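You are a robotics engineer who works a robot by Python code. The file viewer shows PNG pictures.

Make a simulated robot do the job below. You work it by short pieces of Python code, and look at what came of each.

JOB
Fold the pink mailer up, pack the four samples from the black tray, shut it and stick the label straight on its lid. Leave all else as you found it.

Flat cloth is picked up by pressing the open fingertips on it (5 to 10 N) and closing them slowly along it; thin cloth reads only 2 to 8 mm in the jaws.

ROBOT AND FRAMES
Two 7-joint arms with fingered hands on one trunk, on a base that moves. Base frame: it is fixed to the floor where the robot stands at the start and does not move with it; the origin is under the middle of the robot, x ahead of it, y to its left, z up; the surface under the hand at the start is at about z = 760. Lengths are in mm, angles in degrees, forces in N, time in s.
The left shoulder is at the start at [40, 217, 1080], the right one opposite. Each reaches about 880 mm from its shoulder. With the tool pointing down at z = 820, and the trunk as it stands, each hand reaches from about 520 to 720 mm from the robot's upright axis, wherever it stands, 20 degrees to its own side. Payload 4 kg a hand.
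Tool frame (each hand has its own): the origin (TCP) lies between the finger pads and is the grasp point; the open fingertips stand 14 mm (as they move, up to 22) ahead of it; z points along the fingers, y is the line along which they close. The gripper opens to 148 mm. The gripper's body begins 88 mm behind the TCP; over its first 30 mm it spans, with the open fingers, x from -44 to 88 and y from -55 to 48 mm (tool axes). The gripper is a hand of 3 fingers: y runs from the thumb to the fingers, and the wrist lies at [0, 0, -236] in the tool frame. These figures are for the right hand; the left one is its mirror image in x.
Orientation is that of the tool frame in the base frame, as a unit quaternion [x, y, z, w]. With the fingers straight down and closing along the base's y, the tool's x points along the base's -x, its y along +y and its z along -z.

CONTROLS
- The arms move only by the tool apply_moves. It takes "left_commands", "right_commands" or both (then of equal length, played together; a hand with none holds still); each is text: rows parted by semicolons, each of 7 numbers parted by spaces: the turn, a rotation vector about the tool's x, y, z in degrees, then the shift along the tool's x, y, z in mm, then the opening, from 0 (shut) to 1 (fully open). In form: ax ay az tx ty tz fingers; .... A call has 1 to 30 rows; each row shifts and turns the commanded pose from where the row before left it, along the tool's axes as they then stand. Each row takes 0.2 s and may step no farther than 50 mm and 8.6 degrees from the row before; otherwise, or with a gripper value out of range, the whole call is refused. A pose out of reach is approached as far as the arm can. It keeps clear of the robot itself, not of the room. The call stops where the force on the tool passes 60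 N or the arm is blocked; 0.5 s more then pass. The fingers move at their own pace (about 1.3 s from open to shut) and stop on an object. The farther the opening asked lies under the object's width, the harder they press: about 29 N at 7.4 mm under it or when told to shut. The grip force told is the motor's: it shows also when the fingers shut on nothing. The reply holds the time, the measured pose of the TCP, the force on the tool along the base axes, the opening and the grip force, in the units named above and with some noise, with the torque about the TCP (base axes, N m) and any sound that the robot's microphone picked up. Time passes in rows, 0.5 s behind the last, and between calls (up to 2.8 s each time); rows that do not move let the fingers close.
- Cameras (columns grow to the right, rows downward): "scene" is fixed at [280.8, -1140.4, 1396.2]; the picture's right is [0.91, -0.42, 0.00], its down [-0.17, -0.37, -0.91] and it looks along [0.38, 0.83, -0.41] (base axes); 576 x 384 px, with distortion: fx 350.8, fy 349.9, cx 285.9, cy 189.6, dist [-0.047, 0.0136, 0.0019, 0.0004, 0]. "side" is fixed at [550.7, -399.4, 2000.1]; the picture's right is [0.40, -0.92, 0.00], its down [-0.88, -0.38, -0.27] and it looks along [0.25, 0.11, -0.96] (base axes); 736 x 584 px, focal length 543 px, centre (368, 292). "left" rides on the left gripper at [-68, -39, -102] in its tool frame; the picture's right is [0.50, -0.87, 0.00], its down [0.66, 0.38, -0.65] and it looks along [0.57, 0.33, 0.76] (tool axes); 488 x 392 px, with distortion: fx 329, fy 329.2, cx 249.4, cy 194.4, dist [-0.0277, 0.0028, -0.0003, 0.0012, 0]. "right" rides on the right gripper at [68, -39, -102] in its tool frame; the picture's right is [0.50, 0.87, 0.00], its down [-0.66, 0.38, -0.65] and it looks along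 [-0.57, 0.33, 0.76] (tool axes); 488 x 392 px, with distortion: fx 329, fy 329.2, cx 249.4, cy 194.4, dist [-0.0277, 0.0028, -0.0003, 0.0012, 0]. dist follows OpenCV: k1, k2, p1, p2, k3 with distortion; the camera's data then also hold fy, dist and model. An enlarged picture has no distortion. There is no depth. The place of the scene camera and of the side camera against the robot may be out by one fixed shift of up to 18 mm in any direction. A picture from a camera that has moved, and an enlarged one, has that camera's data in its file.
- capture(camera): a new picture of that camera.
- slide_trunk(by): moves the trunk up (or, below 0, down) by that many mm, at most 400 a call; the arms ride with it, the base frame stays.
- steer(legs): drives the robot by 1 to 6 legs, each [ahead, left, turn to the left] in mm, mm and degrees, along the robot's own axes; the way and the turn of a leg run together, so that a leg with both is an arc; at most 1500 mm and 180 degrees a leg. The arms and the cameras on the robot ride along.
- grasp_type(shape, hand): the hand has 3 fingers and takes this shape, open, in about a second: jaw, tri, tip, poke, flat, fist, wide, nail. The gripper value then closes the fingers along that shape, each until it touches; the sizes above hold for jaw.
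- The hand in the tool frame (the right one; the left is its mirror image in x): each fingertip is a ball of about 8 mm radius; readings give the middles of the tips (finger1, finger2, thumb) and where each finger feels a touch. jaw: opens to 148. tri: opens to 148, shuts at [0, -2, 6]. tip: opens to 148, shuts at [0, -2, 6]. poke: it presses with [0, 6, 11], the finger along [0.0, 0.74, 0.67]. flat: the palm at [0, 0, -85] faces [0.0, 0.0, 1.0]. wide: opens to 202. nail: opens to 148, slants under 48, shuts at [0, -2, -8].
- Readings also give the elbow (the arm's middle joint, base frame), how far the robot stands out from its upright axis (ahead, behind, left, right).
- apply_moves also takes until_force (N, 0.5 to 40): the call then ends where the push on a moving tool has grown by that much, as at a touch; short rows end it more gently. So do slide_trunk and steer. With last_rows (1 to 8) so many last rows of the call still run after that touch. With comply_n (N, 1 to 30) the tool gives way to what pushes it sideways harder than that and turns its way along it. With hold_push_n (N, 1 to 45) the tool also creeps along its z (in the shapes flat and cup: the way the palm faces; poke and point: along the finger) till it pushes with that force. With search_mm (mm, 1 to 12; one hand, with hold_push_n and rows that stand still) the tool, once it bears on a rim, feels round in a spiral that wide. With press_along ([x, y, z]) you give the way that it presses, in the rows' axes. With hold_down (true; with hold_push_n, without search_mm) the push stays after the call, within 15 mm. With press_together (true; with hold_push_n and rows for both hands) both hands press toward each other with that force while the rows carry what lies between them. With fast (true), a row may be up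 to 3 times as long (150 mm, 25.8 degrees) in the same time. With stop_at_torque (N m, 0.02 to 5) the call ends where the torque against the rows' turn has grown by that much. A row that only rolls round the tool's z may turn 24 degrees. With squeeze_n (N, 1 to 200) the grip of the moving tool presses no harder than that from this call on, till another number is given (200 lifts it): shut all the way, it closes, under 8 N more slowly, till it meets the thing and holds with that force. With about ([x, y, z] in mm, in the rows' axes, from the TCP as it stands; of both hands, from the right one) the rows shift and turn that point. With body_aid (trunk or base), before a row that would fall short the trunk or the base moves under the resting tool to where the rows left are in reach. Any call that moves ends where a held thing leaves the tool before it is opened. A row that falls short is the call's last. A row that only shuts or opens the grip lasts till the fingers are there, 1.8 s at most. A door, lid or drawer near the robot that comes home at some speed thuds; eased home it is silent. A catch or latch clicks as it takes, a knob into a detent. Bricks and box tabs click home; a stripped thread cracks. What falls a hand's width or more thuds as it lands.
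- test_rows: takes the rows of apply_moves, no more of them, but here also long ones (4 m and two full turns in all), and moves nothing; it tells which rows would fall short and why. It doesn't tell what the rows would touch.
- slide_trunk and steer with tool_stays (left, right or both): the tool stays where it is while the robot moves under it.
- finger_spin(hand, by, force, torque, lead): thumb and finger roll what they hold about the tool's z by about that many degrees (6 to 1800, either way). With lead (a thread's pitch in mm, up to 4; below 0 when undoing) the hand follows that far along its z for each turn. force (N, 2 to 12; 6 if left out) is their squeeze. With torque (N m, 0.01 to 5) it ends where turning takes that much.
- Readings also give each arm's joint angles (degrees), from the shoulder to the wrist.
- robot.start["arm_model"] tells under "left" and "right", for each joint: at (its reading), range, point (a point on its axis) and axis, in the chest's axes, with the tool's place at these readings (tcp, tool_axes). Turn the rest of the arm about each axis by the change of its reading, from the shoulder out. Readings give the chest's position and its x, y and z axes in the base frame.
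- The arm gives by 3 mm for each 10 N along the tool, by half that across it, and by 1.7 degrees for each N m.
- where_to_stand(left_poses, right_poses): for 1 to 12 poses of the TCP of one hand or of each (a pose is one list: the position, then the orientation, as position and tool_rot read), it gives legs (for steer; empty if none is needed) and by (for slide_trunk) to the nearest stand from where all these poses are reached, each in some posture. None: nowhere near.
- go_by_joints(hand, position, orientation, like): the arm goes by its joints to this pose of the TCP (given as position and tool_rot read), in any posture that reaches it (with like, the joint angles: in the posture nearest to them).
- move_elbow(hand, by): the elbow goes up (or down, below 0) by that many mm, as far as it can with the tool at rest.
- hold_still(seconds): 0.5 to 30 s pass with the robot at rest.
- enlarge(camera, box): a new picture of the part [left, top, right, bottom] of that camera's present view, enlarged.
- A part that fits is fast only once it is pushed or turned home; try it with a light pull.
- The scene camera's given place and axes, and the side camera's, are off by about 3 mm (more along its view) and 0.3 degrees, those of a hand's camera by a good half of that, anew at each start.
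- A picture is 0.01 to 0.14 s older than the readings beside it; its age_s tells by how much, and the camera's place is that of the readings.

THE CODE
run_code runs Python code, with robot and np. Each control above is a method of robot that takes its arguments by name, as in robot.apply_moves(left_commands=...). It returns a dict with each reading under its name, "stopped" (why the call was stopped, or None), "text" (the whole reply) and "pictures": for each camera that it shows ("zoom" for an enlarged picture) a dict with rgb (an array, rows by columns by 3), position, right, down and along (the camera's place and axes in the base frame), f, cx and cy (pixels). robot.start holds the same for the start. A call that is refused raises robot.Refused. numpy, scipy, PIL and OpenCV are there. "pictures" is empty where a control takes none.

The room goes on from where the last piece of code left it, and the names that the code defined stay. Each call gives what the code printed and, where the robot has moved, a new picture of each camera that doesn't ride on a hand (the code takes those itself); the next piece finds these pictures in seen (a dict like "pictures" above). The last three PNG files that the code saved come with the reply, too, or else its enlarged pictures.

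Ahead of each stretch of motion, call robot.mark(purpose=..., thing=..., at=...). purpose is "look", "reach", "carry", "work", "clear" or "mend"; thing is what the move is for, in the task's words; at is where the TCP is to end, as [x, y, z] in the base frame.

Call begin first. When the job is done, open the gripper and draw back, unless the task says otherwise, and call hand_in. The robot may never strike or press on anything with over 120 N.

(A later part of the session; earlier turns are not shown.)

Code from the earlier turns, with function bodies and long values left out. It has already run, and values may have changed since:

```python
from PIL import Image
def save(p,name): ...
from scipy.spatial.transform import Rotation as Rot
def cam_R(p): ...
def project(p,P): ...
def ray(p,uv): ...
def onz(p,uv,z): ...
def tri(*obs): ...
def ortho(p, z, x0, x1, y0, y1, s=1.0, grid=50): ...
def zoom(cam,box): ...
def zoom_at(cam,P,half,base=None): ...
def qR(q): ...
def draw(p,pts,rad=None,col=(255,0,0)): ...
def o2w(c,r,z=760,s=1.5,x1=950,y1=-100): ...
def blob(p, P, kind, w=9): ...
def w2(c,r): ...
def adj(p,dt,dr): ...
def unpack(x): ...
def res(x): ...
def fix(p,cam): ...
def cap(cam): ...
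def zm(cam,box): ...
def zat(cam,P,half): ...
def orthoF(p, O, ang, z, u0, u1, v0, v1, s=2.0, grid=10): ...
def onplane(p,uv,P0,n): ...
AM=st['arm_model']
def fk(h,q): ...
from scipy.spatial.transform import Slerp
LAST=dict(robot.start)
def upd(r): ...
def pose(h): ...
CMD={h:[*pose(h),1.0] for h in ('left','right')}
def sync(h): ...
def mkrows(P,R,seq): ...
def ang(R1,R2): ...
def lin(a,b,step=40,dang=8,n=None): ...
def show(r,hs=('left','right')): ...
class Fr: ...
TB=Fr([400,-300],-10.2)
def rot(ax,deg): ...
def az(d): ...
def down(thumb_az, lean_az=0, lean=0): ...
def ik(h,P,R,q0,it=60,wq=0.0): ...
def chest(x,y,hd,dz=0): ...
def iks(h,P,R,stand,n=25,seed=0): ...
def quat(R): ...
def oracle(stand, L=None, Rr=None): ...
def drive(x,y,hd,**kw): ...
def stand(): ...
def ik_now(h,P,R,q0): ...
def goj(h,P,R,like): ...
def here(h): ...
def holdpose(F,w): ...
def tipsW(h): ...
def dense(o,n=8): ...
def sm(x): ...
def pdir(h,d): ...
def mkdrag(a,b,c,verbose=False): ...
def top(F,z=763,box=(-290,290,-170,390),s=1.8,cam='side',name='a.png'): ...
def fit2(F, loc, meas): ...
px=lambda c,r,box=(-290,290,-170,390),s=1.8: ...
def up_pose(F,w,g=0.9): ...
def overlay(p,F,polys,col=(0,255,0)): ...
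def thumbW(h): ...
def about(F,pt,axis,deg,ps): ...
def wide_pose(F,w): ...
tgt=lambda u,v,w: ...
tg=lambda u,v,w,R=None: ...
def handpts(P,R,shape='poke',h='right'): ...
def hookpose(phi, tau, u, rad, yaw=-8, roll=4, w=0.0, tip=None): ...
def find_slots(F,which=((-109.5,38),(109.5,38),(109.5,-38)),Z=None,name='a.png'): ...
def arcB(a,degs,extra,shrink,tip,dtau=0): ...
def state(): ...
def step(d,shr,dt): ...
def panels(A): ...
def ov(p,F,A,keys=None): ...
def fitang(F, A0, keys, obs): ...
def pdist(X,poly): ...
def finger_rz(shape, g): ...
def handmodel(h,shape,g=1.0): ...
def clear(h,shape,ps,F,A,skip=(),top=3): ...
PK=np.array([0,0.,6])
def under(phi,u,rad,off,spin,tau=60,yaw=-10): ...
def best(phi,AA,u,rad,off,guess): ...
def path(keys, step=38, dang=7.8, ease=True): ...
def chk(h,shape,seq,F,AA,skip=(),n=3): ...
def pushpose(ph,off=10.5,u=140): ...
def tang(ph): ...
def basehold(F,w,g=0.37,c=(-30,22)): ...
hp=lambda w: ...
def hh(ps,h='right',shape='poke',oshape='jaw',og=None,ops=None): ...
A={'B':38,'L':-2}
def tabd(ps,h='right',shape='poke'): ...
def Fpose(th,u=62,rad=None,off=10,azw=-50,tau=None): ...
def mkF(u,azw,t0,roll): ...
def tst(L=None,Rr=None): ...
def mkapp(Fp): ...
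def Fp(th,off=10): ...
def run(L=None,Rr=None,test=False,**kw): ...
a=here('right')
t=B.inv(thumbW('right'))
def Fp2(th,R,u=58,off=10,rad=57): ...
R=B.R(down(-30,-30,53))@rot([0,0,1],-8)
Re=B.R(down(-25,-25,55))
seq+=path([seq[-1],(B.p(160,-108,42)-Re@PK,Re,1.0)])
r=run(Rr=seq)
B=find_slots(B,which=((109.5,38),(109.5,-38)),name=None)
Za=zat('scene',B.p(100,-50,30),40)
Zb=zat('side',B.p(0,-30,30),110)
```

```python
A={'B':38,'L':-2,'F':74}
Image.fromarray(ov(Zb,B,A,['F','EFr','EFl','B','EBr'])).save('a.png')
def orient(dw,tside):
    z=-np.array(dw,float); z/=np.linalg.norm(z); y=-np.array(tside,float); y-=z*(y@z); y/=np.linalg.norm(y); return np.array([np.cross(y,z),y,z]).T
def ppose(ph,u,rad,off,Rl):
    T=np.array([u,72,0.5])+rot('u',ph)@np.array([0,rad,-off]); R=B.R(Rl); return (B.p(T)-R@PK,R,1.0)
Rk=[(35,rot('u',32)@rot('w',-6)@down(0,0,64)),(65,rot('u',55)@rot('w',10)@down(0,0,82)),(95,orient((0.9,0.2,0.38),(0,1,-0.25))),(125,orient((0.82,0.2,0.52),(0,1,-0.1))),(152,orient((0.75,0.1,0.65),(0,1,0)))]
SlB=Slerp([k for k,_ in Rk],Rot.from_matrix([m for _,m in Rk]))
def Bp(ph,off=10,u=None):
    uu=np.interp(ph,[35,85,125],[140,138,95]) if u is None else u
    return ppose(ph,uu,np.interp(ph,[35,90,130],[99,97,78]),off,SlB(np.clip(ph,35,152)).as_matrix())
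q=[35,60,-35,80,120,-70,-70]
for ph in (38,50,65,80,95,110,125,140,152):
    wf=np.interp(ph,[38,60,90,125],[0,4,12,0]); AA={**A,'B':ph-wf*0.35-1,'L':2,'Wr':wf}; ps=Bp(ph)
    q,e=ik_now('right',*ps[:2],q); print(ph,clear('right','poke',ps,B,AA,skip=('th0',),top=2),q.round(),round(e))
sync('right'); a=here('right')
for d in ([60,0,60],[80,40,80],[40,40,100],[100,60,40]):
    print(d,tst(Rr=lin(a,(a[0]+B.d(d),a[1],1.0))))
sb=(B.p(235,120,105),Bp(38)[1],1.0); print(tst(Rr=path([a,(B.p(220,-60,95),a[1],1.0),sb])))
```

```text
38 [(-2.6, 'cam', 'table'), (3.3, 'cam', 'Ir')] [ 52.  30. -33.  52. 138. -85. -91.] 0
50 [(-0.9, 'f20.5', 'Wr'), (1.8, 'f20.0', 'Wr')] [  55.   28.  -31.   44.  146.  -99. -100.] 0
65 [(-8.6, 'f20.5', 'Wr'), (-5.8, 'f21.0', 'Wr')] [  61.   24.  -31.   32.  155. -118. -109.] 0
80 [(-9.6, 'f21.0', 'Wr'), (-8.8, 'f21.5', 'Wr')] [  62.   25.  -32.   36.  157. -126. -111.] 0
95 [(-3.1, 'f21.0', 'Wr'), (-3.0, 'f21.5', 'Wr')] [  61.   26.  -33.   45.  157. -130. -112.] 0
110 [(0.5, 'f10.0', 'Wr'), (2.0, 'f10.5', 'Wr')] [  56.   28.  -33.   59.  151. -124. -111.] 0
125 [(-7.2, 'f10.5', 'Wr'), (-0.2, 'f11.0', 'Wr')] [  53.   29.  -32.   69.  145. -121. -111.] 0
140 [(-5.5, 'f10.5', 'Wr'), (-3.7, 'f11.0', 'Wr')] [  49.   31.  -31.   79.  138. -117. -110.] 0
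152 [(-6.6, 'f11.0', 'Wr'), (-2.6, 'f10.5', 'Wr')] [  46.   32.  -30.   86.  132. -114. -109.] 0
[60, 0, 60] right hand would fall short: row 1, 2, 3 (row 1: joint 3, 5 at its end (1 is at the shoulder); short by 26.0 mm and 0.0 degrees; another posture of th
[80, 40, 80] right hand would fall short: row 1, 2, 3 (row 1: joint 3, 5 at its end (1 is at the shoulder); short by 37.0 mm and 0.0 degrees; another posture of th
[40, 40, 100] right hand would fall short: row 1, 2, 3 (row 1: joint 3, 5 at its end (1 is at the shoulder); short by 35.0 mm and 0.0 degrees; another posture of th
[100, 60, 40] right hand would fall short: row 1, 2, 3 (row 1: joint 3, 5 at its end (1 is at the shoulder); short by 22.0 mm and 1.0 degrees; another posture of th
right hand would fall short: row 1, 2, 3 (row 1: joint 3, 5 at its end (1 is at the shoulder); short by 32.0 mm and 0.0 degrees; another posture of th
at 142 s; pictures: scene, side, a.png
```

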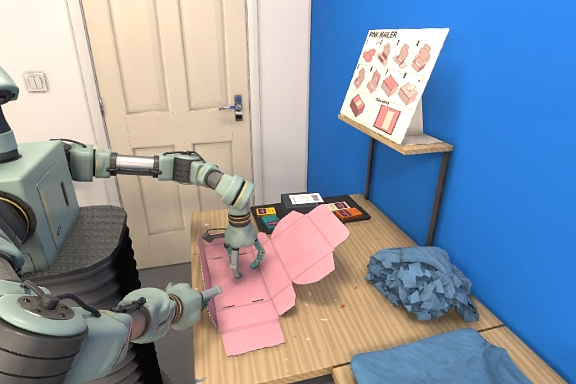

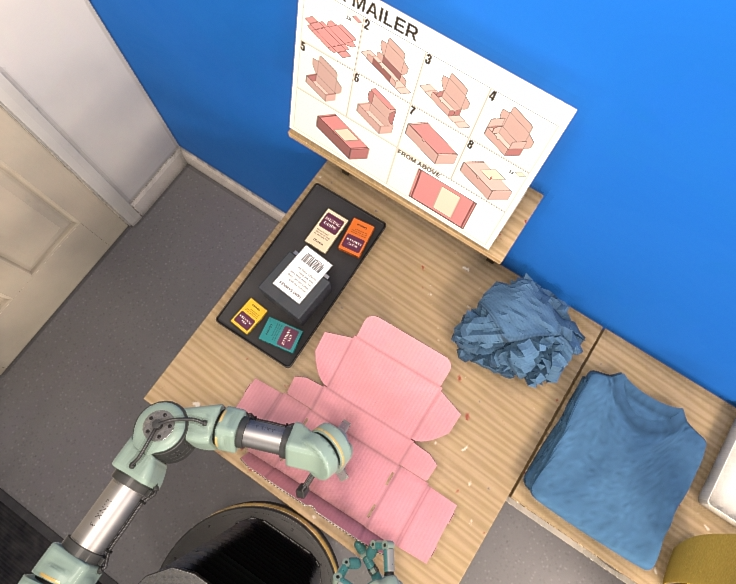

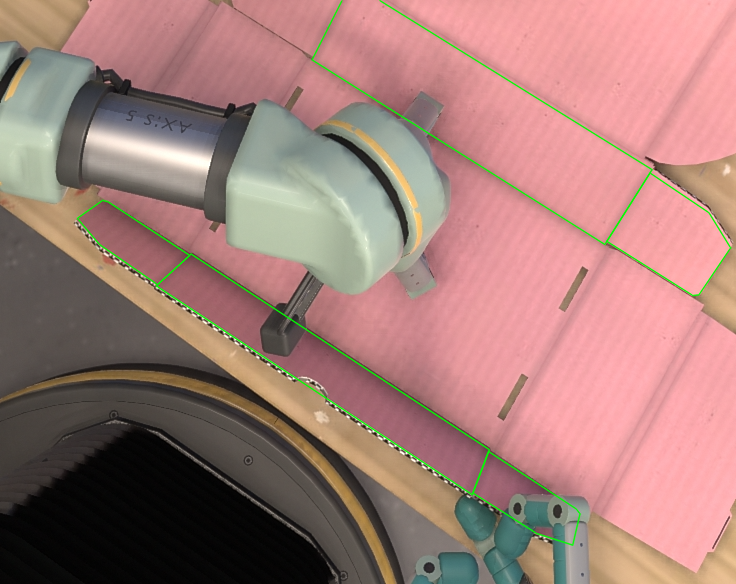

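```python
def fkW(h,q):
    C=np.array(LAST['chest axes']).T; c=np.array(LAST['chest position'])+C@[3.3,0,-3.6]; P,R,pts,_=fk(h,q); return c+C@P,C@R,c+pts@C.T
def simj(h,q1,shape,g,F,AA):
    q0=np.array(LAST[h+'_joint angles'])
    for s in np.linspace(0,1,11):
        P,R,pts=fkW(h,q0+(np.array(q1)-q0)*s); print(round(s,1),F.inv(P).round(),[c for c in clear(h,shape,(P,R,g),F,AA,top=80) if c[2]!='table'][0],tabd((P,R,g),h,shape)[0],'elbow',F.inv(pts[3]).round())
sb=(B.p(250,90,130),B.R(rot('u',20)@rot('w',-10)@down(0,0,58)),1.0)
for q0 in ([55,45,-50,80,125,-70,-60],[75,55,-85,80,140,-60,-70]):
    q,e=ik_now('right',*sb[:2],q0); print(q.round(),e); simj('right',q,'poke',1,B,A)
```

```text
[ 55.  54. -44.  75. 145. -81. -65.] 0.007981838923760089
0.0 [ 120. -105.   45.] (1.2, 'f20.5', 'EFr') 32.7 elbow [ 496. -279.  349.]
0.1 [ 99. -77.  65.] (-10.6, 'th1.5', 'EFr') 51.6 elbow [ 492. -269.  337.]
0.2 [ 84. -51.  85.] (18.4, 'th2.3', 'EFr') 70.1 elbow [ 487. -261.  324.]
0.3 [ 77. -27. 104.] (30.0, 'cam', 'EFr') 76.8 elbow [ 483. -255.  309.]
0.4 [ 77.  -5. 122.] (28.1, 'cam', 'EFr') 87.6 elbow [ 480. -250.  295.]
0.5 [ 85.  18. 136.] (46.4, 'cam', 'EFr') 98.0 elbow [ 476. -247.  279.]
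0.6 [102.  39. 147.] (71.1, 'cam', 'EFr') 106.6 elbow [ 473. -246.  264.]
0.7 [128.  58. 153.] (96.3, 'cam', 'EFr') 112.3 elbow [ 471. -247.  248.]
0.8 [162.  75. 152.] (105.7, 'th0.5', 'Wr') 113.9 elbow [ 469. -250.  232.]
0.9 [203.  86. 145.] (102.4, 'th0.0', 'Wr') 110.3 elbow [ 467. -255.  215.]
1.0 [250.  90. 130.] (107.1, 'th0.0', 'EBr') 101.3 elbow [ 466. -262.  199.]
[ 72.  59. -75.  75. 161. -68. -80.] 0.0057418028796518625
0.0 [ 120. -105.   45.] (1.2, 'f20.5', 'EFr') 32.7 elbow [ 496. -279.  349.]
0.1 [113. -76.  55.] (-10.0, 'th1.5', 'EFr') 42.4 elbow [ 494. -274.  340.]
0.2 [111. -49.  66.] (9.3, 'th2.3', 'EFr') 53.0 elbow [ 492. -269.  331.]
0.3 [112. -24.  78.] (31.9, 'f11.0', 'F') 61.0 elbow [ 490. -266.  322.]
0.4 [118.   0.  90.] (29.2, 'cam', 'EFr') 67.7 elbow [ 489. -263.  313.]
0.5 [128.  22. 102.] (41.9, 'cam', 'EFr') 75.2 elbow [ 487. -261.  304.]
0.6 [144.  42. 112.] (65.8, 'cam', 'EFr') 82.7 elbow [ 486. -259.  294.]
0.7 [164.  59. 120.] (86.8, 'cam', 'Ir') 89.7 elbow [ 485. -259.  285.]
0.8 [189.  73. 127.] (88.2, 'th0.5', 'EBr') 95.5 elbow [ 484. -259.  275.]
0.9 [218.  84. 130.] (94.1, 'th0.0', 'EBr') 99.4 elbow [ 483. -260.  265.]
1.0 [250.  90. 130.] (107.1, 'th0.0', 'EBr') 101.3 elbow [ 482. -262.  256.]
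at 142 s; pictures: none, as the robot has not moved
```

```python
def jclear(h,q1,shape,g,F,AA):
    q0=np.array(LAST[h+'_joint angles']); out=[]
    for s in np.r_[np.linspace(0.02,0.3,8),np.linspace(0.4,1,5)]:
        P,R,pts=fkW(h,q0+(np.array(q1)-q0)*s); out.append(min([c for c in clear(h,shape,(P,R,g),F,AA,top=80) if c[2]!='table'][0][0],tabd((P,R,g),h,shape)[0]))
    return min(out)
res_=[]
for pos in ((260,60,170),(300,0,160),(330,20,200),(260,-40,160),(300,80,200),(240,-80,130)):
    for Rl in (rot('u',20)@rot('w',-10)@down(0,0,58),rot('u',25)@rot('w',-15)@down(0,0,72)):
        for q0 in ([55,45,-50,80,125,-70,-60],[75,65,-85,90,140,-50,-70],[30,60,-25,90,110,-60,-60]):
            q,e=ik_now('right',B.p(pos),B.R(Rl),q0)
            if e<1 and abs(q[4])<158: res_.append((jclear('right',q,'poke',1,B,A),pos,round(np.degrees(np.arccos(-Rl[2,2]))),q.round().tolist(),Rl))
res_.sort(key=lambda t:-t[0])
for x in res_[:8]: print(x[:4])
```

```text
(0.2, (240, -80, 130), 63, [11.0, 76.0, -14.0, 114.0, 144.0, -60.0, -66.0])
(-1.3, (240, -80, 130), 80, [-1.0, 66.0, -3.0, 109.0, 157.0, -63.0, -84.0])
(-3.8, (240, -80, 130), 63, [26.0, 82.0, -35.0, 114.0, 150.0, -53.0, -76.0])
(-7.1, (260, -40, 160), 63, [27.0, 71.0, -20.0, 105.0, 146.0, -72.0, -59.0])
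(-7.9, (260, -40, 160), 63, [38.0, 77.0, -37.0, 105.0, 151.0, -65.0, -67.0])
(-9.0, (240, -80, 130), 63, [66.0, 85.0, -80.0, 114.0, 157.0, -47.0, -86.0])
(-9.9, (330, 20, 200), 63, [49.0, 65.0, -28.0, 80.0, 155.0, -96.0, -55.0])
(-10.0, (260, 60, 170), 80, [39.0, 53.0, -22.0, 79.0, 154.0, -83.0, -70.0])
at 142 s; pictures: none, as the robot has not moved
```

```python
Pm,Rm=pose('right'); print([round(float(np.linalg.norm(s[0]-Pm)),1) for s in seq])
for nm,c in (('cmd=row7',seq[6]),('cmd=meas',(Pm,Rm,1.0))):
    CMD['right']=list(c); print(nm,robot.test_rows(right_commands='0 0 0 0 0 0 1')['text'][:400])
print(B.inv(tipsW('right')[2]), tipsW('right').round())
```

```text
[83.6, 74.6, 62.8, 48.3, 27.0, 5.0, 27.0, 40.1]
cmd=row7 every row is in reach
right fingertips at the last pose, as now bent (base frame): [[344.0, -477.0, 832.0], [370.0, -495.0, 834.0], [373.0, -467.0, 803.0]]
cmd=meas every row is in reach
right fingertips at the last pose, as now bent (base frame): [[344.0, -477.0, 832.0], [370.0, -495.0, 834.0], [373.0, -467.0, 803.0]]
[ 118.68425594 -102.65455277   42.69339229] [[ 344. -478.  833.]
 [ 370. -495.  833.]
 [ 373. -468.  804.]]
at 142 s; pictures: scene, side
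```

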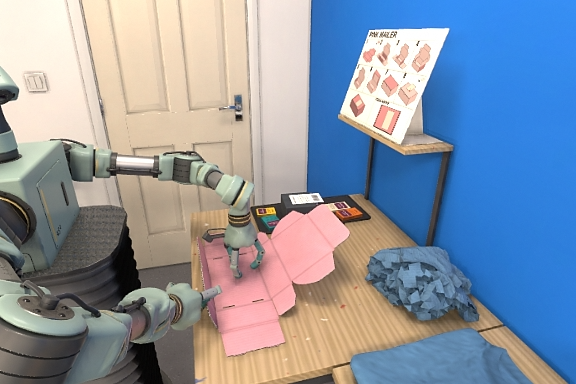

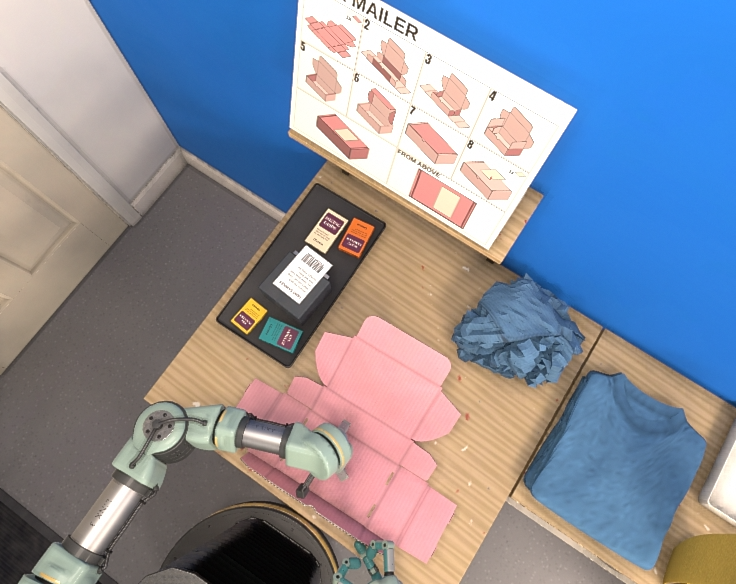

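```python
sync('right'); q0=np.array(LAST['right_joint angles']); P0,R0_,_=fkW('right',q0); a=here('right')
def jrows(h,q1,n):
    q0=np.array(LAST[h+'_joint angles']); P0,R0_,_=fkW(h,q0); a=here(h); out=[]
    for s in np.arange(1,n+1)/n:
        P,R,_=fkW(h,q0+(np.array(q1)-q0)*s); out.append((a[0]+P-P0,R@R0_.T@a[1],a[2]))
    return out
for dq in ([0,0,0,0,-6,-10,5],[0,8,2,0,-8,-6,5],[-4,10,4,2,-10,-4,6],[0,10,3,3,-15,0,10]):
    rows=jrows('right',q0+dq,3); print(dq,B.inv(rows[-1][0]).round(),min([c for c in clear('right','poke',p,B,A,top=80) if c[2]!='table'][0] for p in rows),tst(Rr=rows))
```

```text
[0, 0, 0, 0, -6, -10, 5] [ 104. -136.   51.] (6.6, 'f20.5', 'EFr') OK
[0, 8, 2, 0, -8, -6, 5] [ 139. -106.   66.] (3.4, 'th0.0', 'EFr') OK
[-4, 10, 4, 2, -10, -4, 6] [ 136. -121.   61.] (8.0, 'f20.5', 'EFr') OK
[0, 10, 3, 3, -15, 0, 10] [ 138. -102.   87.] (0.8, 'th0.0', 'EFr') OK
at 142 s; pictures: scene, side
```

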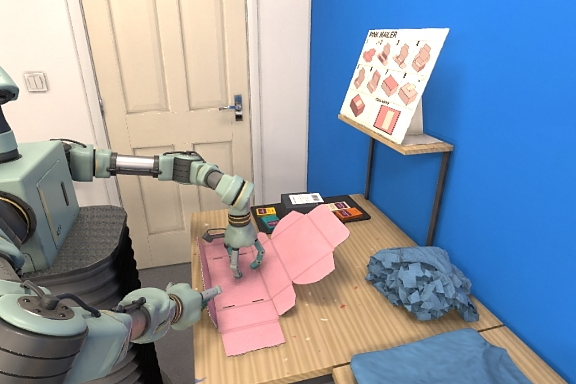

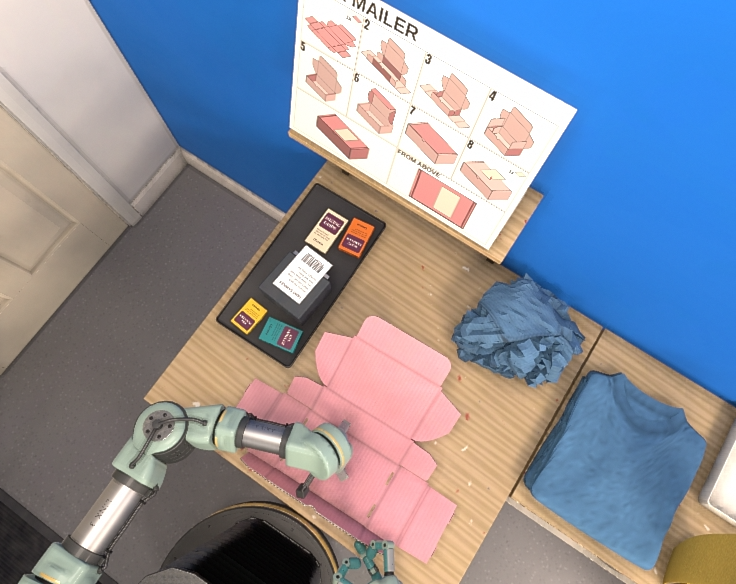

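```python
def sched(ph):
    u=np.interp(ph,[36,112,126,138],[149,150,125,95]); rad=np.interp(ph,[36,112,126,138],[128,128,95,60])
    dw=[np.interp(ph,[36,65,92,112,130,150],c) for c in ([.87,.88,.90,.90,.80,.72],[-.28,-.36,-.28,.10,.22,.15],[.40,.30,.33,.42,.56,.68])]
    sp=np.interp(ph,[36,65,92,112,150],[30,58,85,100,120]); ts=rot('u',sp)@np.array([0,0,-1.])
    return u,rad,orient(dw,ts)
def Bp(ph,off=10,du=0):
    u,rad,Rl=sched(ph); return ppose(ph,u+du,rad,off,Rl)
def flex(ph):
    f=np.interp(ph,[38,92,120,138],[0,1,1,0]); return {**A,'B':ph-7*f,'L':5*f,'Wr':14*f}
q=[35,60,-35,80,120,-70,-70]
for ph in (36,50,65,80,92,100,108,116,124,132,140,150):
    ps=Bp(ph); q,e=ik_now('right',*ps[:2],q); print(ph,clear('right','poke',ps,B,flex(ph),skip=('th0',),top=2),clear('right','poke',ps,B,flex(ph),top=1)[0],q.round(),round(e))
```

```text
36 [(1.2, 'th1.0', 'Wr'), (6.6, 'f20.0', 'Wr')] (-1.4, 'th0.5', 'Wr') [ 59.  28. -36.  44. 135. -90. -85.] 0
50 [(2.2, 'th1.0', 'Wr'), (5.3, 'f20.0', 'Wr')] (-0.5, 'th0.5', 'Wr') [ 53.  32. -32.  59. 133. -84. -93.] 0
65 [(3.7, 'th1.0', 'Wr'), (4.1, 'f20.0', 'Wr')] (-0.4, 'th0.0', 'Wr') [  47.   36.  -27.   73.  130.  -79. -102.] 0
80 [(0.5, 'f20.5', 'Wr'), (1.6, 'f20.0', 'Wr')] (-0.3, 'th0.0', 'Wr') [  44.   38.  -24.   80.  131.  -82. -114.] 0
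92 [(-2.1, 'f20.5', 'Wr'), (0.2, 'f21.0', 'Wr')] (-2.1, 'f20.5', 'Wr') [  41.   39.  -21.   85.  132.  -85. -122.] 0
100 [(-5.7, 'f21.0', 'Wr'), (-3.6, 'f20.5', 'Wr')] (-5.7, 'f21.0', 'Wr') [  46.   40.  -25.   80.  140.  -97. -126.] 0
108 [(-3.3, 'f21.0', 'Wr'), (1.4, 'f20.5', 'Wr')] (-3.3, 'f21.0', 'Wr') [  51.   39.  -29.   75.  149. -108. -129.] 0
116 [(1.1, 'f21.0', 'Wr'), (2.2, 'f21.5', 'Wr')] (-1.5, 'th0.0', 'Wr') [  53.   37.  -33.   72.  152. -115. -131.] 0
124 [(5.4, 'f21.0', 'Wr'), (8.0, 'f21.5', 'Wr')] (-3.5, 'th0.0', 'Wr') [  54.   35.  -35.   72.  150. -118. -132.] 0
132 [(-3.4, 'f11.0', 'EBr'), (1.9, 'f10.5', 'EBr')] (-3.4, 'f11.0', 'EBr') [  54.   32.  -37.   70.  146. -120. -134.] 0
140 [(-10.8, 'f12.0', 'EBr'), (-8.8, 'f11.5', 'EBr')] (-10.8, 'f12.0', 'EBr') [  53.   30.  -36.   72.  139. -118. -136.] 0
150 [(-5.8, 'f12.0', 'EBr'), (-5.5, 'f11.5', 'EBr')] (-5.8, 'f12.0', 'EBr') [  51.   31.  -36.   78.  134. -116. -136.] 0
at 142 s; pictures: none, as the robot has not moved
```

```python
def sched(ph):
    u=np.interp(ph,[36,85,100,112,126,138],[149,151,155,153,125,95]); rad=np.interp(ph,[36,112,126,138],[128,128,100,72])
    dw=[np.interp(ph,[36,65,92,112,128,150],c) for c in ([.87,.88,.90,.90,.72,.50],[-.28,-.36,-.28,.10,.25,.25],[.40,.30,.33,.42,.65,.83])]
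    sp=np.interp(ph,[36,65,92,112,150],[30,58,85,100,115]); ts=rot('u',sp)@np.array([0,0,-1.])
    return u,rad,orient(dw,ts)
q=[55,30,-35,50,135,-90,-85]
for ph in (92,100,108,116,124,132,140,150):
    ps=Bp(ph); q,e=ik_now('right',*ps[:2],q); print(ph,clear('right','poke',ps,B,flex(ph),skip=('th0',),top=1),q.round(),round(e))
def cmdtips(h):
    t=robot.test_rows(**{h+'_commands':'0 0 0 0 0 0 %.3f'%CMD[h][2]}); return np.array([v for k,v in t.items() if 'fingertips at' in k][0])
def resync(h):
    # commanded pose = measured pose + the offset that the robot reports for a zero row
    sync(h); d=(cmdtips(h)-tipsW(h)).mean(0)
    if np.linalg.norm(d)>1.5: CMD[h][0]=CMD[h][0]+d
    return d.round(1)
print(resync('left'))
gS=0.49  # wide shape: opening 202*g
def sidehold(F,w,s=-1,g=gS): return (F.p(s*234,0,w+2+8.5+6),F.R(down(180 if s<0 else 0)),g)
a=here('left'); L=path([a,(a[0]+[0,0,40],a[1],0.30),(B.p(-120,8,75),B.R(down(195)),0.36),sidehold(B,45),sidehold(B,10)])
print([min(c for c in clear('left','jaw',(p[0],p[1],p[2]*202/148),B,A,top=80) if c[2] not in('table','base','Sl','Rl','Il'))[0] for p in L])
Rw=jrows('right',np.array(LAST['right_joint angles'])+[-4,16,6,3,-20,-8,14],5); print(B.inv(Rw[-1][0]).round(),min([c for c in clear('right','poke',p,B,A,top=80) if c[2]!='table'][0] for p in Rw))
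print(tst(L=L,Rr=Rw))
```

```text
92 [(0.2, 'f20.5', 'Wr')] [  41.   39.  -20.   85.  132.  -87. -122.] 0
100 [(-1.3, 'f21.0', 'Wr')] [  46.   39.  -24.   80.  141.  -98. -126.] 0
108 [(-0.0, 'f21.0', 'Wr')] [  51.   39.  -28.   74.  149. -110. -129.] 0
116 [(2.3, 'f21.0', 'Wr')] [  54.   37.  -33.   72.  152. -117. -128.] 0
124 [(8.0, 'f21.0', 'Wr')] [  58.   35.  -39.   73.  150. -121. -125.] 0
132 [(8.5, 'f10.5', 'Wr')] [  60.   32.  -44.   73.  146. -123. -122.] 0
140 [(6.1, 'f11.0', 'EBr')] [  61.   30.  -47.   74.  141. -123. -120.] 0
150 [(13.0, 'f11.0', 'EBr')] [  62.   30.  -51.   78.  138. -124. -114.] 0
[ -0.5   1.2 -15.7]
[18.7, 38.6, 49.8, 53.7, 45.9, 39.3, 34.2, 28.9, 25.1]
[ 145. -126.   82.] (8.7, 'th0.0', 'EFr')
OK
at 142 s; pictures: scene, side
```

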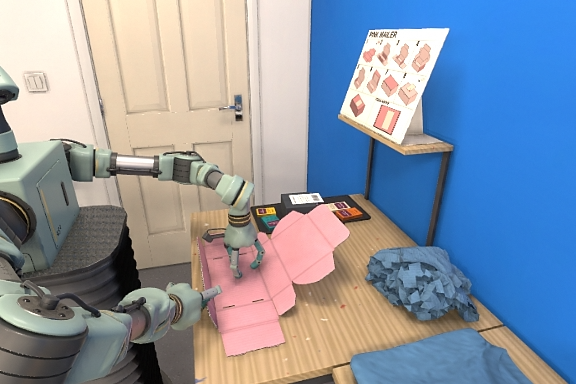

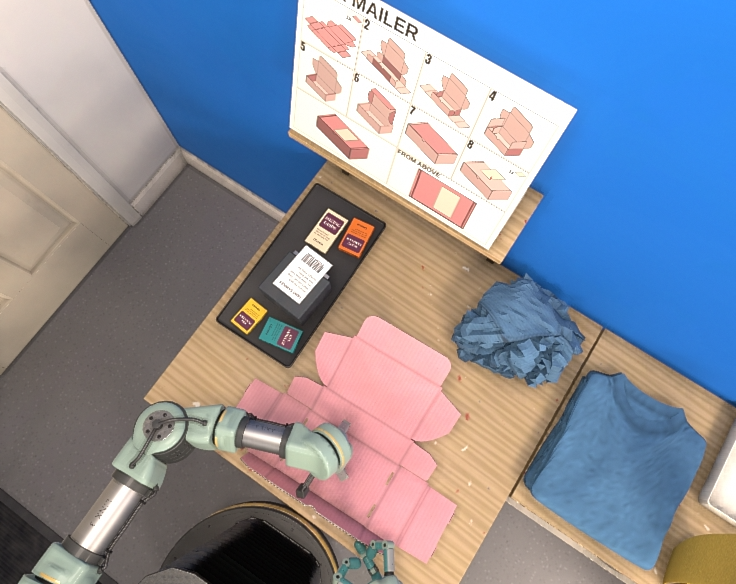

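```python
robot.mark(purpose='reach',thing='pink mailer side flap',at=sidehold(B,0)[0].round().tolist())
r=run(L=L,Rr=Rw); print((pose('left')[0]-L[-1][0]).round(1),np.round(r['right_joint angles']))
sync('left'); B=find_slots(B,name=None)
r=run(L=[sidehold(B,4),sidehold(B,1),sidehold(B,-2),sidehold(B,-4),sidehold(B,-4)],hold_push_n=38,press_along=[0,0,1],hold_down=True); print(r['left_ft_force'],r['left_torque'],[B.inv(t).round(1) for t in tipsW('left')],r.get('left_touch'))
sb=(B.p(225,165,120),Bp(38)[1],1.0); q,e=ik_now('right',*sb[:2],[55,35,-35,55,135,-88,-82]); print(q.round(),e,jclear('right',q,'poke',1,B,A))
if jclear('right',q,'poke',1,B,A)>3 and e<1:
    robot.mark(purpose='reach',thing='pink mailer back wall and lid',at=Bp(36)[0].round().tolist())
    r=goj('right',sb[0],sb[1],q); show(r,['right']); print(TB.inv(r['right_elbow']).round())
B=find_slots(B,name=None)
```

```text
[ 0.6  0.3 -3.5] [ 101.   78. -138.  138.  148.    6.  -93.]
(-109.5, 38) size 5.0 30.0; (109.5, 38) size 5.25 30.25; (109.5, -38) size 5.25 30.25; fit [-0.1 -0.1] 0.03 res [0.2 0.1 0.1]
[-2.4, 5.2, 39.6] [-0.93, 0.46, -0.19] [array([-204.6,  -51.2,   10.6]), array([-204.8,   47.7,   11.2]), array([-288.4,    0.3,    6.7])] [[-55.1, 25.9, 13.7], [51.4, 24.1, 13.3], None]
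[ 63.  35. -35.  43. 142. -99. -83.] 0.012101977513039363 7.2
stopped: None t 151.6
right P [623.1, -609.0, 881.1] F [-0.4, 0.4, -0.1] T [0.0, -0.02, -0.01] w 0.0 g 0.2 q [63.0, 35.0, -36.0, 44.0, 143.0, -98.0, -84.0]
   left_still pressing with : 38
   left_touch : [[-54.1, 26.1, 15.0], [53.5, 26.1, 15.1], None]
[435. -61. 198.]
(-109.5, 38) size 5.0 30.0; (109.5, 38) size 5.25 30.25; (109.5, -38) size 5.5 30.5; fit [0.2 0.1] -0.02 res [0.2 0.2 0.2]
at 152 s; pictures: scene, side, 364_zoom.png, 368_zoom.png
```

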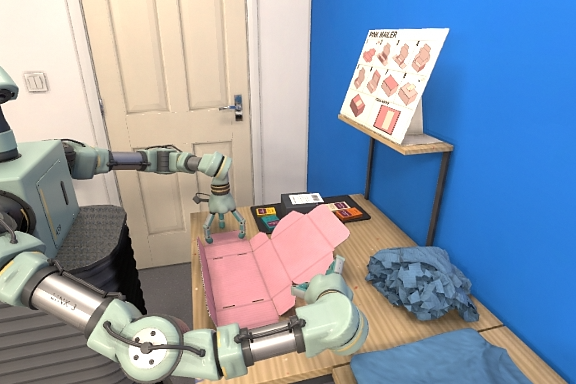

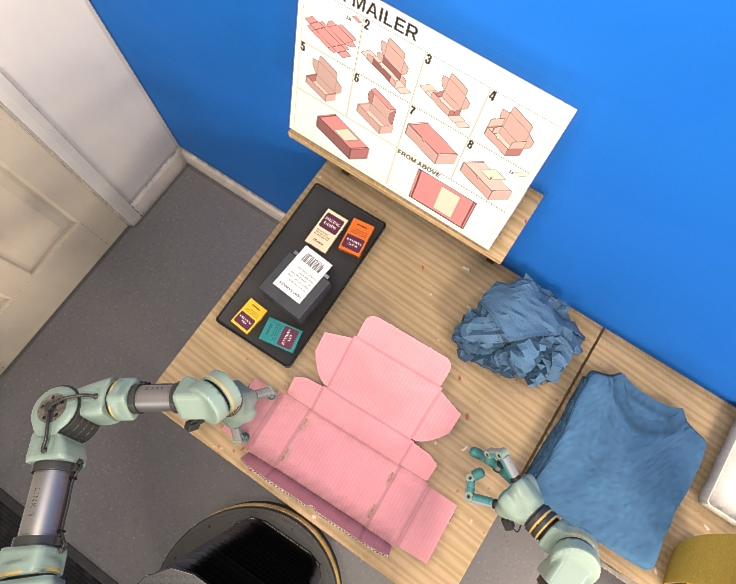

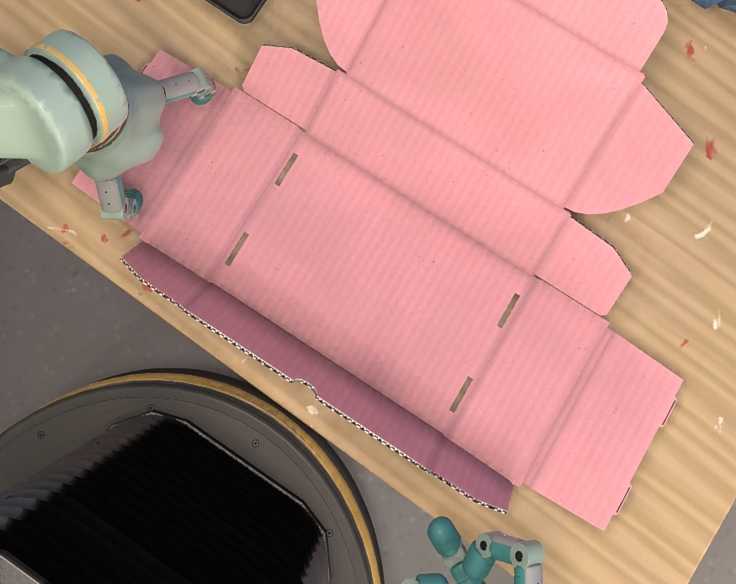

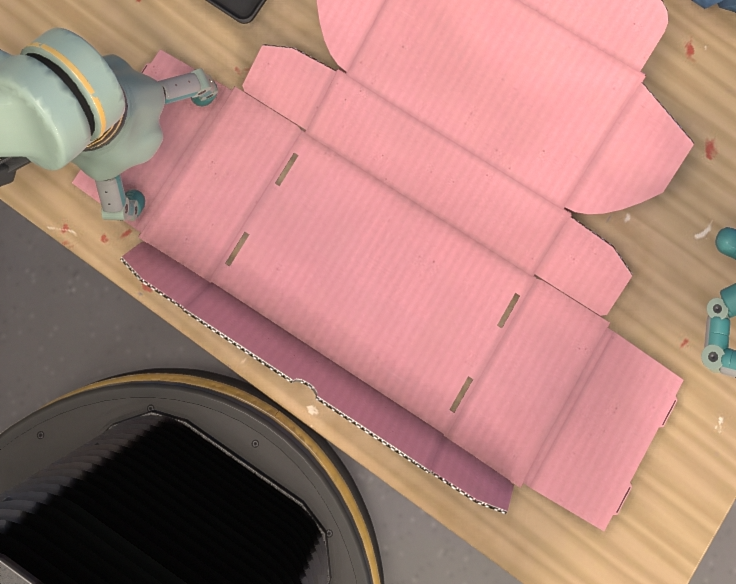

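```python
a=here('right'); app=path([a,Bp(33,14,40),Bp(33,14,15),Bp(35,12,0)]); chk('right','poke',app,B,A)
arc=[Bp(p) for p in (41,48,55,62,69,76,83,90,95,100,105,110,114)]
print([round(ang(x[1],y[1]),1) for x,y in zip(app[-1:]+arc,arc)])
rest=[Bp(p) for p in (118,122,126,130,135,140,145,149)]
t=tst(Rr=app+arc+rest); print(t)
if t=='OK':
    robot.mark(purpose='work',thing='pink mailer back wall and lid',at=arc[-1][0].round().tolist())
    r=run(Rr=app+arc+[arc[-1]]*2); show(r,['right']); print(B.M.T@np.array(r['right_mean force']))
    Zb=zat('side',B.p(0,0,60),130); Image.fromarray(ov(Zb,B,flex(114))).save('a.png'); save(cap('right'),'b.png')
```

```text
clearance [(1.9, 'f20.5', 'Wr', 3), (11.9, 'f21.0', 'Wr', 2), (19.2, 'cam', 'table', 1)]
[np.float64(5.0), np.float64(7.0), np.float64(7.0), np.float64(6.9), np.float64(7.6), np.float64(8.2), np.float64(7.8), np.float64(7.5), np.float64(5.8), np.float64(6.8), np.float64(6.7), np.float64(6.6), np.float64(4.5)]
OK
stopped: None t 156.1
right P [501.5, -523.3, 884.7] F [0.1, -5.8, 4.4] T [0.22, -0.25, -0.04] w 0.0 g 0.1 q [54.0, 38.0, -32.0, 72.0, 153.0, -115.0, -130.0]
   left_mean force : [-5.9, 6.78, 37.88]
   left_still pressing with : 38
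   left_touch : [[-54.4, 25.3, 15.3], [54.1, 26.1, 13.7], None]
   right_mean force : [0.78, -5.17, 3.92]
   right_touch : [None, [-37.9, 16.2, -18.7], [-4.2, 0.4, 14.7]]
   right joints allow a turn about the tool's z of : [320.0, -80.0]
[5.01947139 1.463628   3.92      ]
at 156 s; pictures: scene, side, a.png, b.png
```

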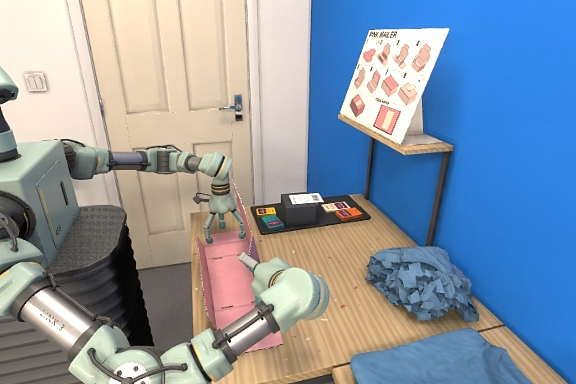

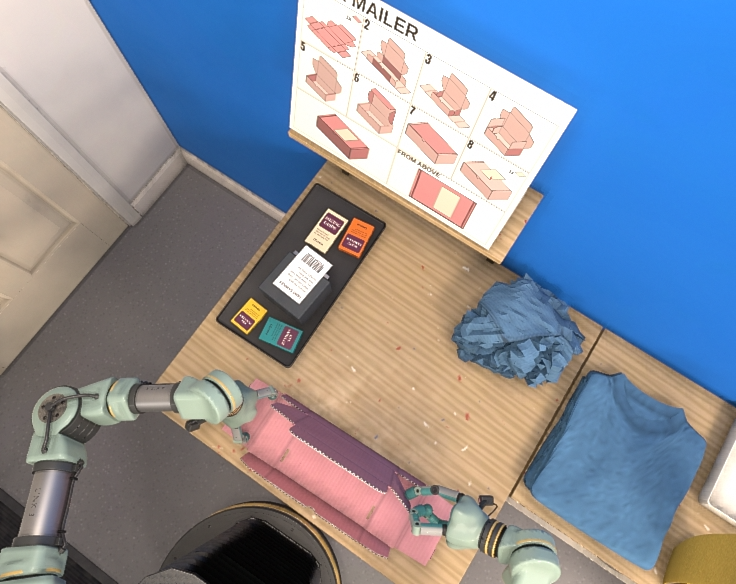

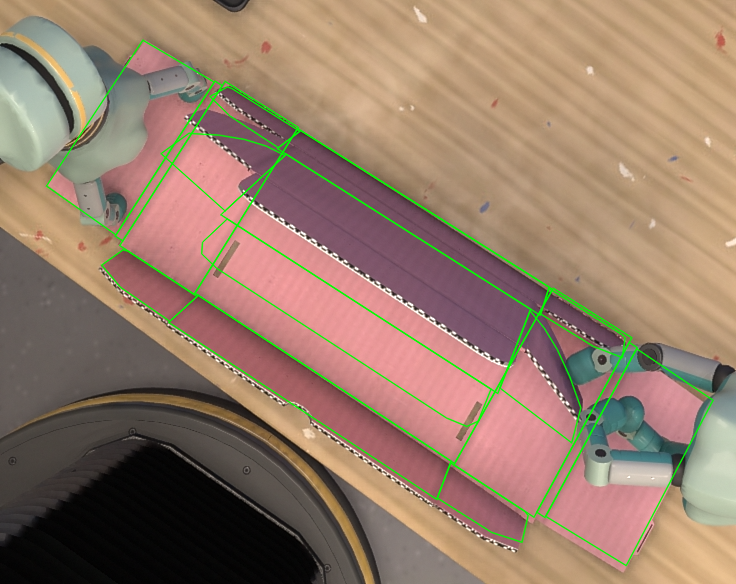

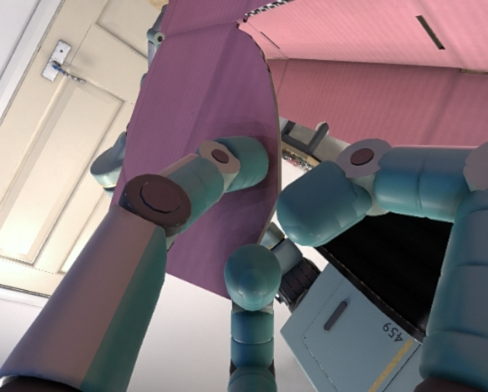

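```python
def Bq(ph,u,rad,po): return ppose(ph,u,rad,10,sched(po)[2])
keys=[here('right'),Bq(114,151,125,121),Bq(114.5,138,115,129),Bq(116,112,95,138),Bq(121,96,76,146),Bq(130,93,66,150),Bq(140,93,64,150),Bq(148,93,64,150)]
seq=path(keys,step=16,dang=7)
print(len(seq),[clear('right','poke',k,B,{**A,'B':p,'L':0,'Wr':w},skip=('th0',),top=1)[0] for k,p,w in zip(keys[1:],(104,108,114,121,130,140,148),(22,15,3,0,0,0,0))])
t=tst(Rr=seq); print(t)
if t=='OK':
    robot.mark(purpose='work',thing='pink mailer back wall and lid',at=seq[-1][0].round().tolist())
    r=run(Rr=seq+[seq[-1]]*2); show(r,['right']); print(B.M.T@np.array(r['right_mean force']))
    Zb=zat('side',B.p(0,-20,60),130); Image.fromarray(ov(Zb,B,{**A,'B':148,'L':0})).save('a.png'); save(cap('left'),'b.png')
```

```text
9 [(-4.1, 'f21.0', 'Wr'), (-4.6, 'f21.5', 'Wr'), (-0.5, 'f21.0', 'Wr'), (6.7, 'f11.0', 'Wr'), (8.9, 'f11.0', 'EBr'), (8.8, 'f11.0', 'EBr'), (9.3, 'f11.0', 'EBr')]
OK
stopped: None t 159.2
right P [503.4, -461.6, 814.0] F [5.9, -1.8, 9.1] T [0.04, -0.07, -0.03] w 0.0 g 0.1 q [64.0, 29.0, -51.0, 75.0, 137.0, -124.0, -115.0]
   left_mean force : [-5.09, 5.26, 37.95]
   left_still pressing with : 38
   left_touch : [[-53.4, 26.0, 15.4], [54.1, 26.9, 15.1], None]
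   right_mean force : [6.42, -1.89, 9.54]
   right_touch : [None, None, [4.4, -0.2, 16.3]]
   right joints allow a turn about the tool's z of : [330.0, -80.0]
[1.01546545 6.61493234 9.54      ]
at 160 s; pictures: scene, side, a.png, b.png
```

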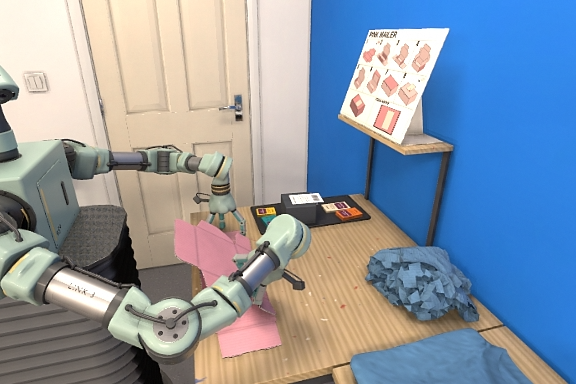

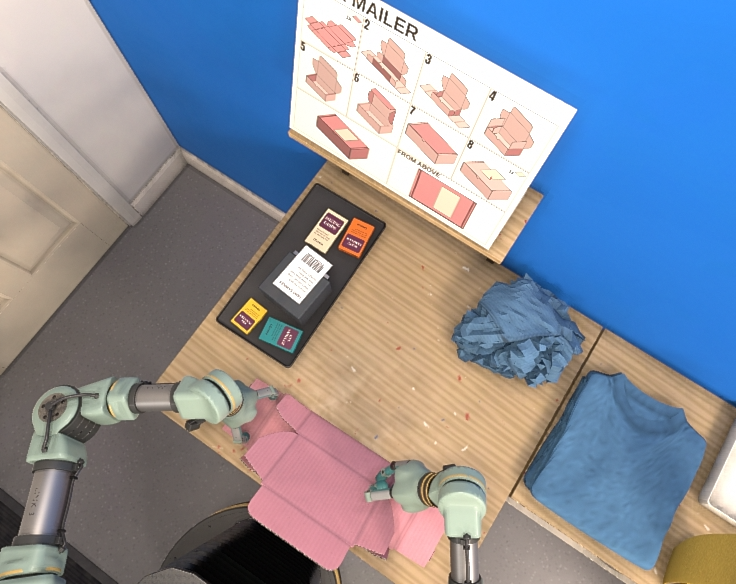

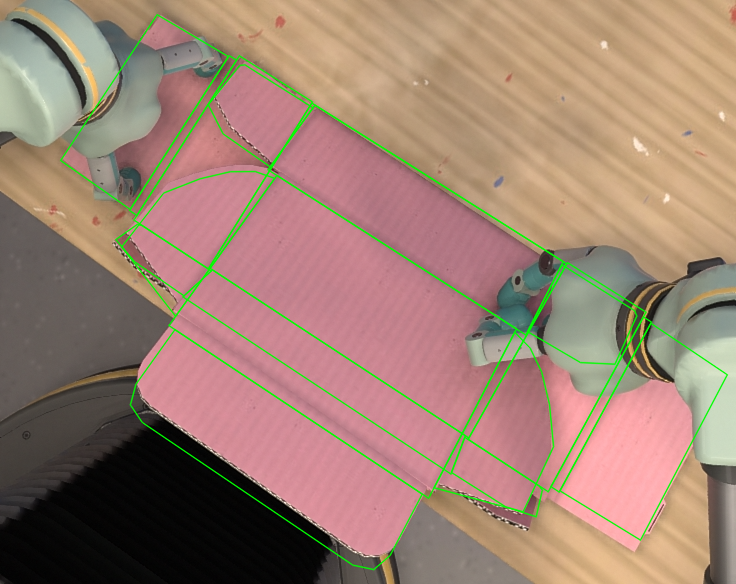

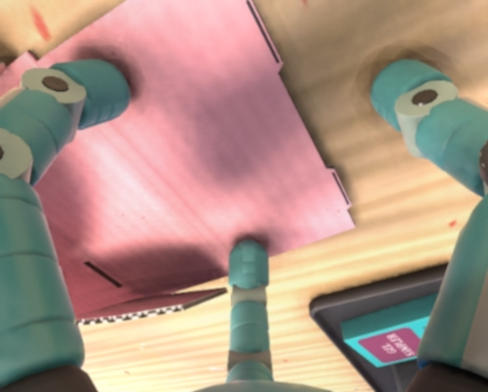

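```python
def shoulder(h):
    C=np.array(LAST['chest axes']).T; return np.array(LAST['chest position'])+C@np.array(AM[h]['point'][1])
def clearmany(h,shape,g,Ps,Rs,F,AA,skip=(),ignore=(),other=None):
    L,N=handmodel(h,shape,g); keep=[i for i,n in enumerate(N) if not any(n.startswith(s) for s in skip)]; L=L[keep]
    W=Ps[:,None]+np.einsum('nij,kj->nki',Rs,L[:,:3]); X=((W-F.O)@F.M).reshape(-1,3); rr=np.tile(L[:,3],len(Ps))
    Xt=((W-TB.O)@TB.M).reshape(-1,3); d=np.linalg.norm(np.maximum(np.maximum([-395,-22,-80]-Xt,Xt-[385,700,-1]),0),axis=1)-rr
    for k,poly in panels(AA).items():
        if k not in ignore: d=np.minimum(d,pdist(X,poly)-rr-1.5)
    if other is not None:
        Wf=W.reshape(-1,3); d=np.minimum(d,(np.linalg.norm(Wf[:,None]-other[None,:,:3],axis=2)-other[:,3]).min(1)-rr-8)
    return d.reshape(len(Ps),-1).min(1)
def spheres(h,shape,g,ps=None):
    P,R=pose(h) if ps is None else ps[:2]; L,_=handmodel(h,shape,g); return np.c_[P+L[:,:3]@R.T,L[:,3]]
def plan(h,shape,states,cands,F,tip,R0=None,skip=('th0',),other=None,want=6,wrot=0.05,g=1.0):
    # states: (tip position in F, fold angles); picks one orientation for each
    Rs=np.array([F.R(c[1]) for c in cands]); Q=Rot.from_matrix(Rs).as_quat(); D=np.degrees(2*np.arccos(np.clip(np.abs(Q@Q.T),0,1))); sh=shoulder(h)
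    acc=np.zeros(len(Rs)) if R0 is None else wrot*np.array([ang(R0,R) for R in Rs])**2/15; back=[]; cl=[]
    for i,(T,AA) in enumerate(states):
        Ps=F.p(T)-Rs@tip; c=clearmany(h,shape,g,Ps,Rs,F,AA,skip,other=other); dist=np.linalg.norm(Ps-236*Rs[:,:,2]-sh,axis=1); cl.append(c)
        cost=np.maximum(want-c,0)**2*0.5+np.maximum(dist-615,0)*1.0+np.maximum(330-dist,0)*0.3
        if i: M=acc[:,None]+wrot*D**2/15; back.append(M.argmin(0)); acc=M.min(0)
        acc=acc+cost
    j=[int(acc.argmin())]
    for b in back[::-1]: j.append(int(b[j[-1]]))
    j=j[::-1]; print([(cands[k][0],round(float(c[k]))) for k,c in zip(j,cl)])
    return [(F.p(T)-Rs[k]@tip,Rs[k],g) for k,(T,AA) in zip(j,states)]
def cands(azs,taus,spins): return [((a,t,s),down(a,a,t)@rot([0,0,1],s)) for a in azs for t in taus for s in spins]
def onB(ph,u,rad,off=10): return np.array([u,72,0.5])+rot('u',ph)@np.array([0,rad,-off])
def onear(wall,s,wa,ea,rad=52,z=38,off=10):
    X=np.array([113,0,0.])+rot('v',-ea)@np.array([rad,0,-off]); X[0]*=s
    return np.array([0,72,0.5])+rot('u',wa)@(X+[0,z,0]) if wall=='B' else np.array([0,-72,0.5])+rot('u',-wa)@(X+[0,-z,0])
B=find_slots(B,which=((109.5,38),),name=None) if False else B
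sync('right'); Rl=B.M.T@here('right')[1]; c0=cands(range(-75,46,15),(20,32,44,56,68),range(-140,41,20)); print(min((ang(Rl,c[1]),c[0]) for c in c0))
A={'B':77,'L':-2,'F':73,'Wr':8}
SB=lambda b,e=0:{**A,'B':b,'EBr':e}
states=[(onB(135,98,60),SB(135)),(onB(120,105,56),SB(120)),(onB(105,125,50),SB(100,12)),(onB(96,150,44),SB(88,14)),(onear('B',1,84,22),SB(84,22))]
states+=[(onear('B',1,b,e,rad=rd),SB(b,e)) for b,e,rd in ((88,45,52),(88,70,52),(84,95,52),(76,120,53),(70,140,54),(67,153,55))]
kEB=plan('right','poke',states,c0,B,PK,R0=here('right')[1],other=spheres('left','jaw',0.67))
```

```text
(np.float64(3.0526182292292257), (30, 32, -80))
[((15, 32, -80), 7), ((30, 32, -60), 6), ((30, 32, -40), 6), ((15, 44, -40), 5), ((0, 56, -40), 7), ((-15, 56, -40), 6), ((-15, 56, -40), 13), ((-15, 56, -40), 19), ((-15, 56, -40), 16), ((-15, 56, -40), 11), ((-15, 56, -40), 7)]
at 160 s; pictures: none, as the robot has not moved
```

```python
seq=path([here('right')]+kEB[:7],step=17,dang=7); t=tst(Rr=seq+path([seq[-1]]+kEB[7:],step=17)); print(len(seq),t)
if t=='OK':
    robot.mark(purpose='work',thing='pink mailer right rear ear',at=seq[-1][0].round().tolist())
    r=run(Rr=seq+[seq[-1]]); show(r,['right']); print(B.M.T@np.array(r['right_ft_force']))
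    Zb=zat('side',B.p(0,0,60),130); Image.fromarray(ov(Zb,B,SB(88,70))).save('a.png'); Image.fromarray(ov(cap('right'),B,SB(88,70),['B','EBr','Wr'])).save('b.png')
```

```text
16 OK
stopped: None t 164.1
right P [496.7, -511.7, 798.3] F [0.8, -1.6, 0.5] T [0.03, -0.01, 0.02] w 0.0 g 0.2 q [43.0, 50.0, -45.0, 94.0, 125.0, -70.0, -76.0]
   left_still pressing with : 38
   left_touch : [[-53.9, 25.7, 13.8], [53.7, 26.2, 15.4], None]
   right_touch : [None, None, [2.2, 3.2, 13.6]]
   right joints allow a turn about the tool's z of : [290.0, -110.0]
[1.4787949  1.00656129 0.5       ]
at 164 s; pictures: scene, side, a.png, b.png
```

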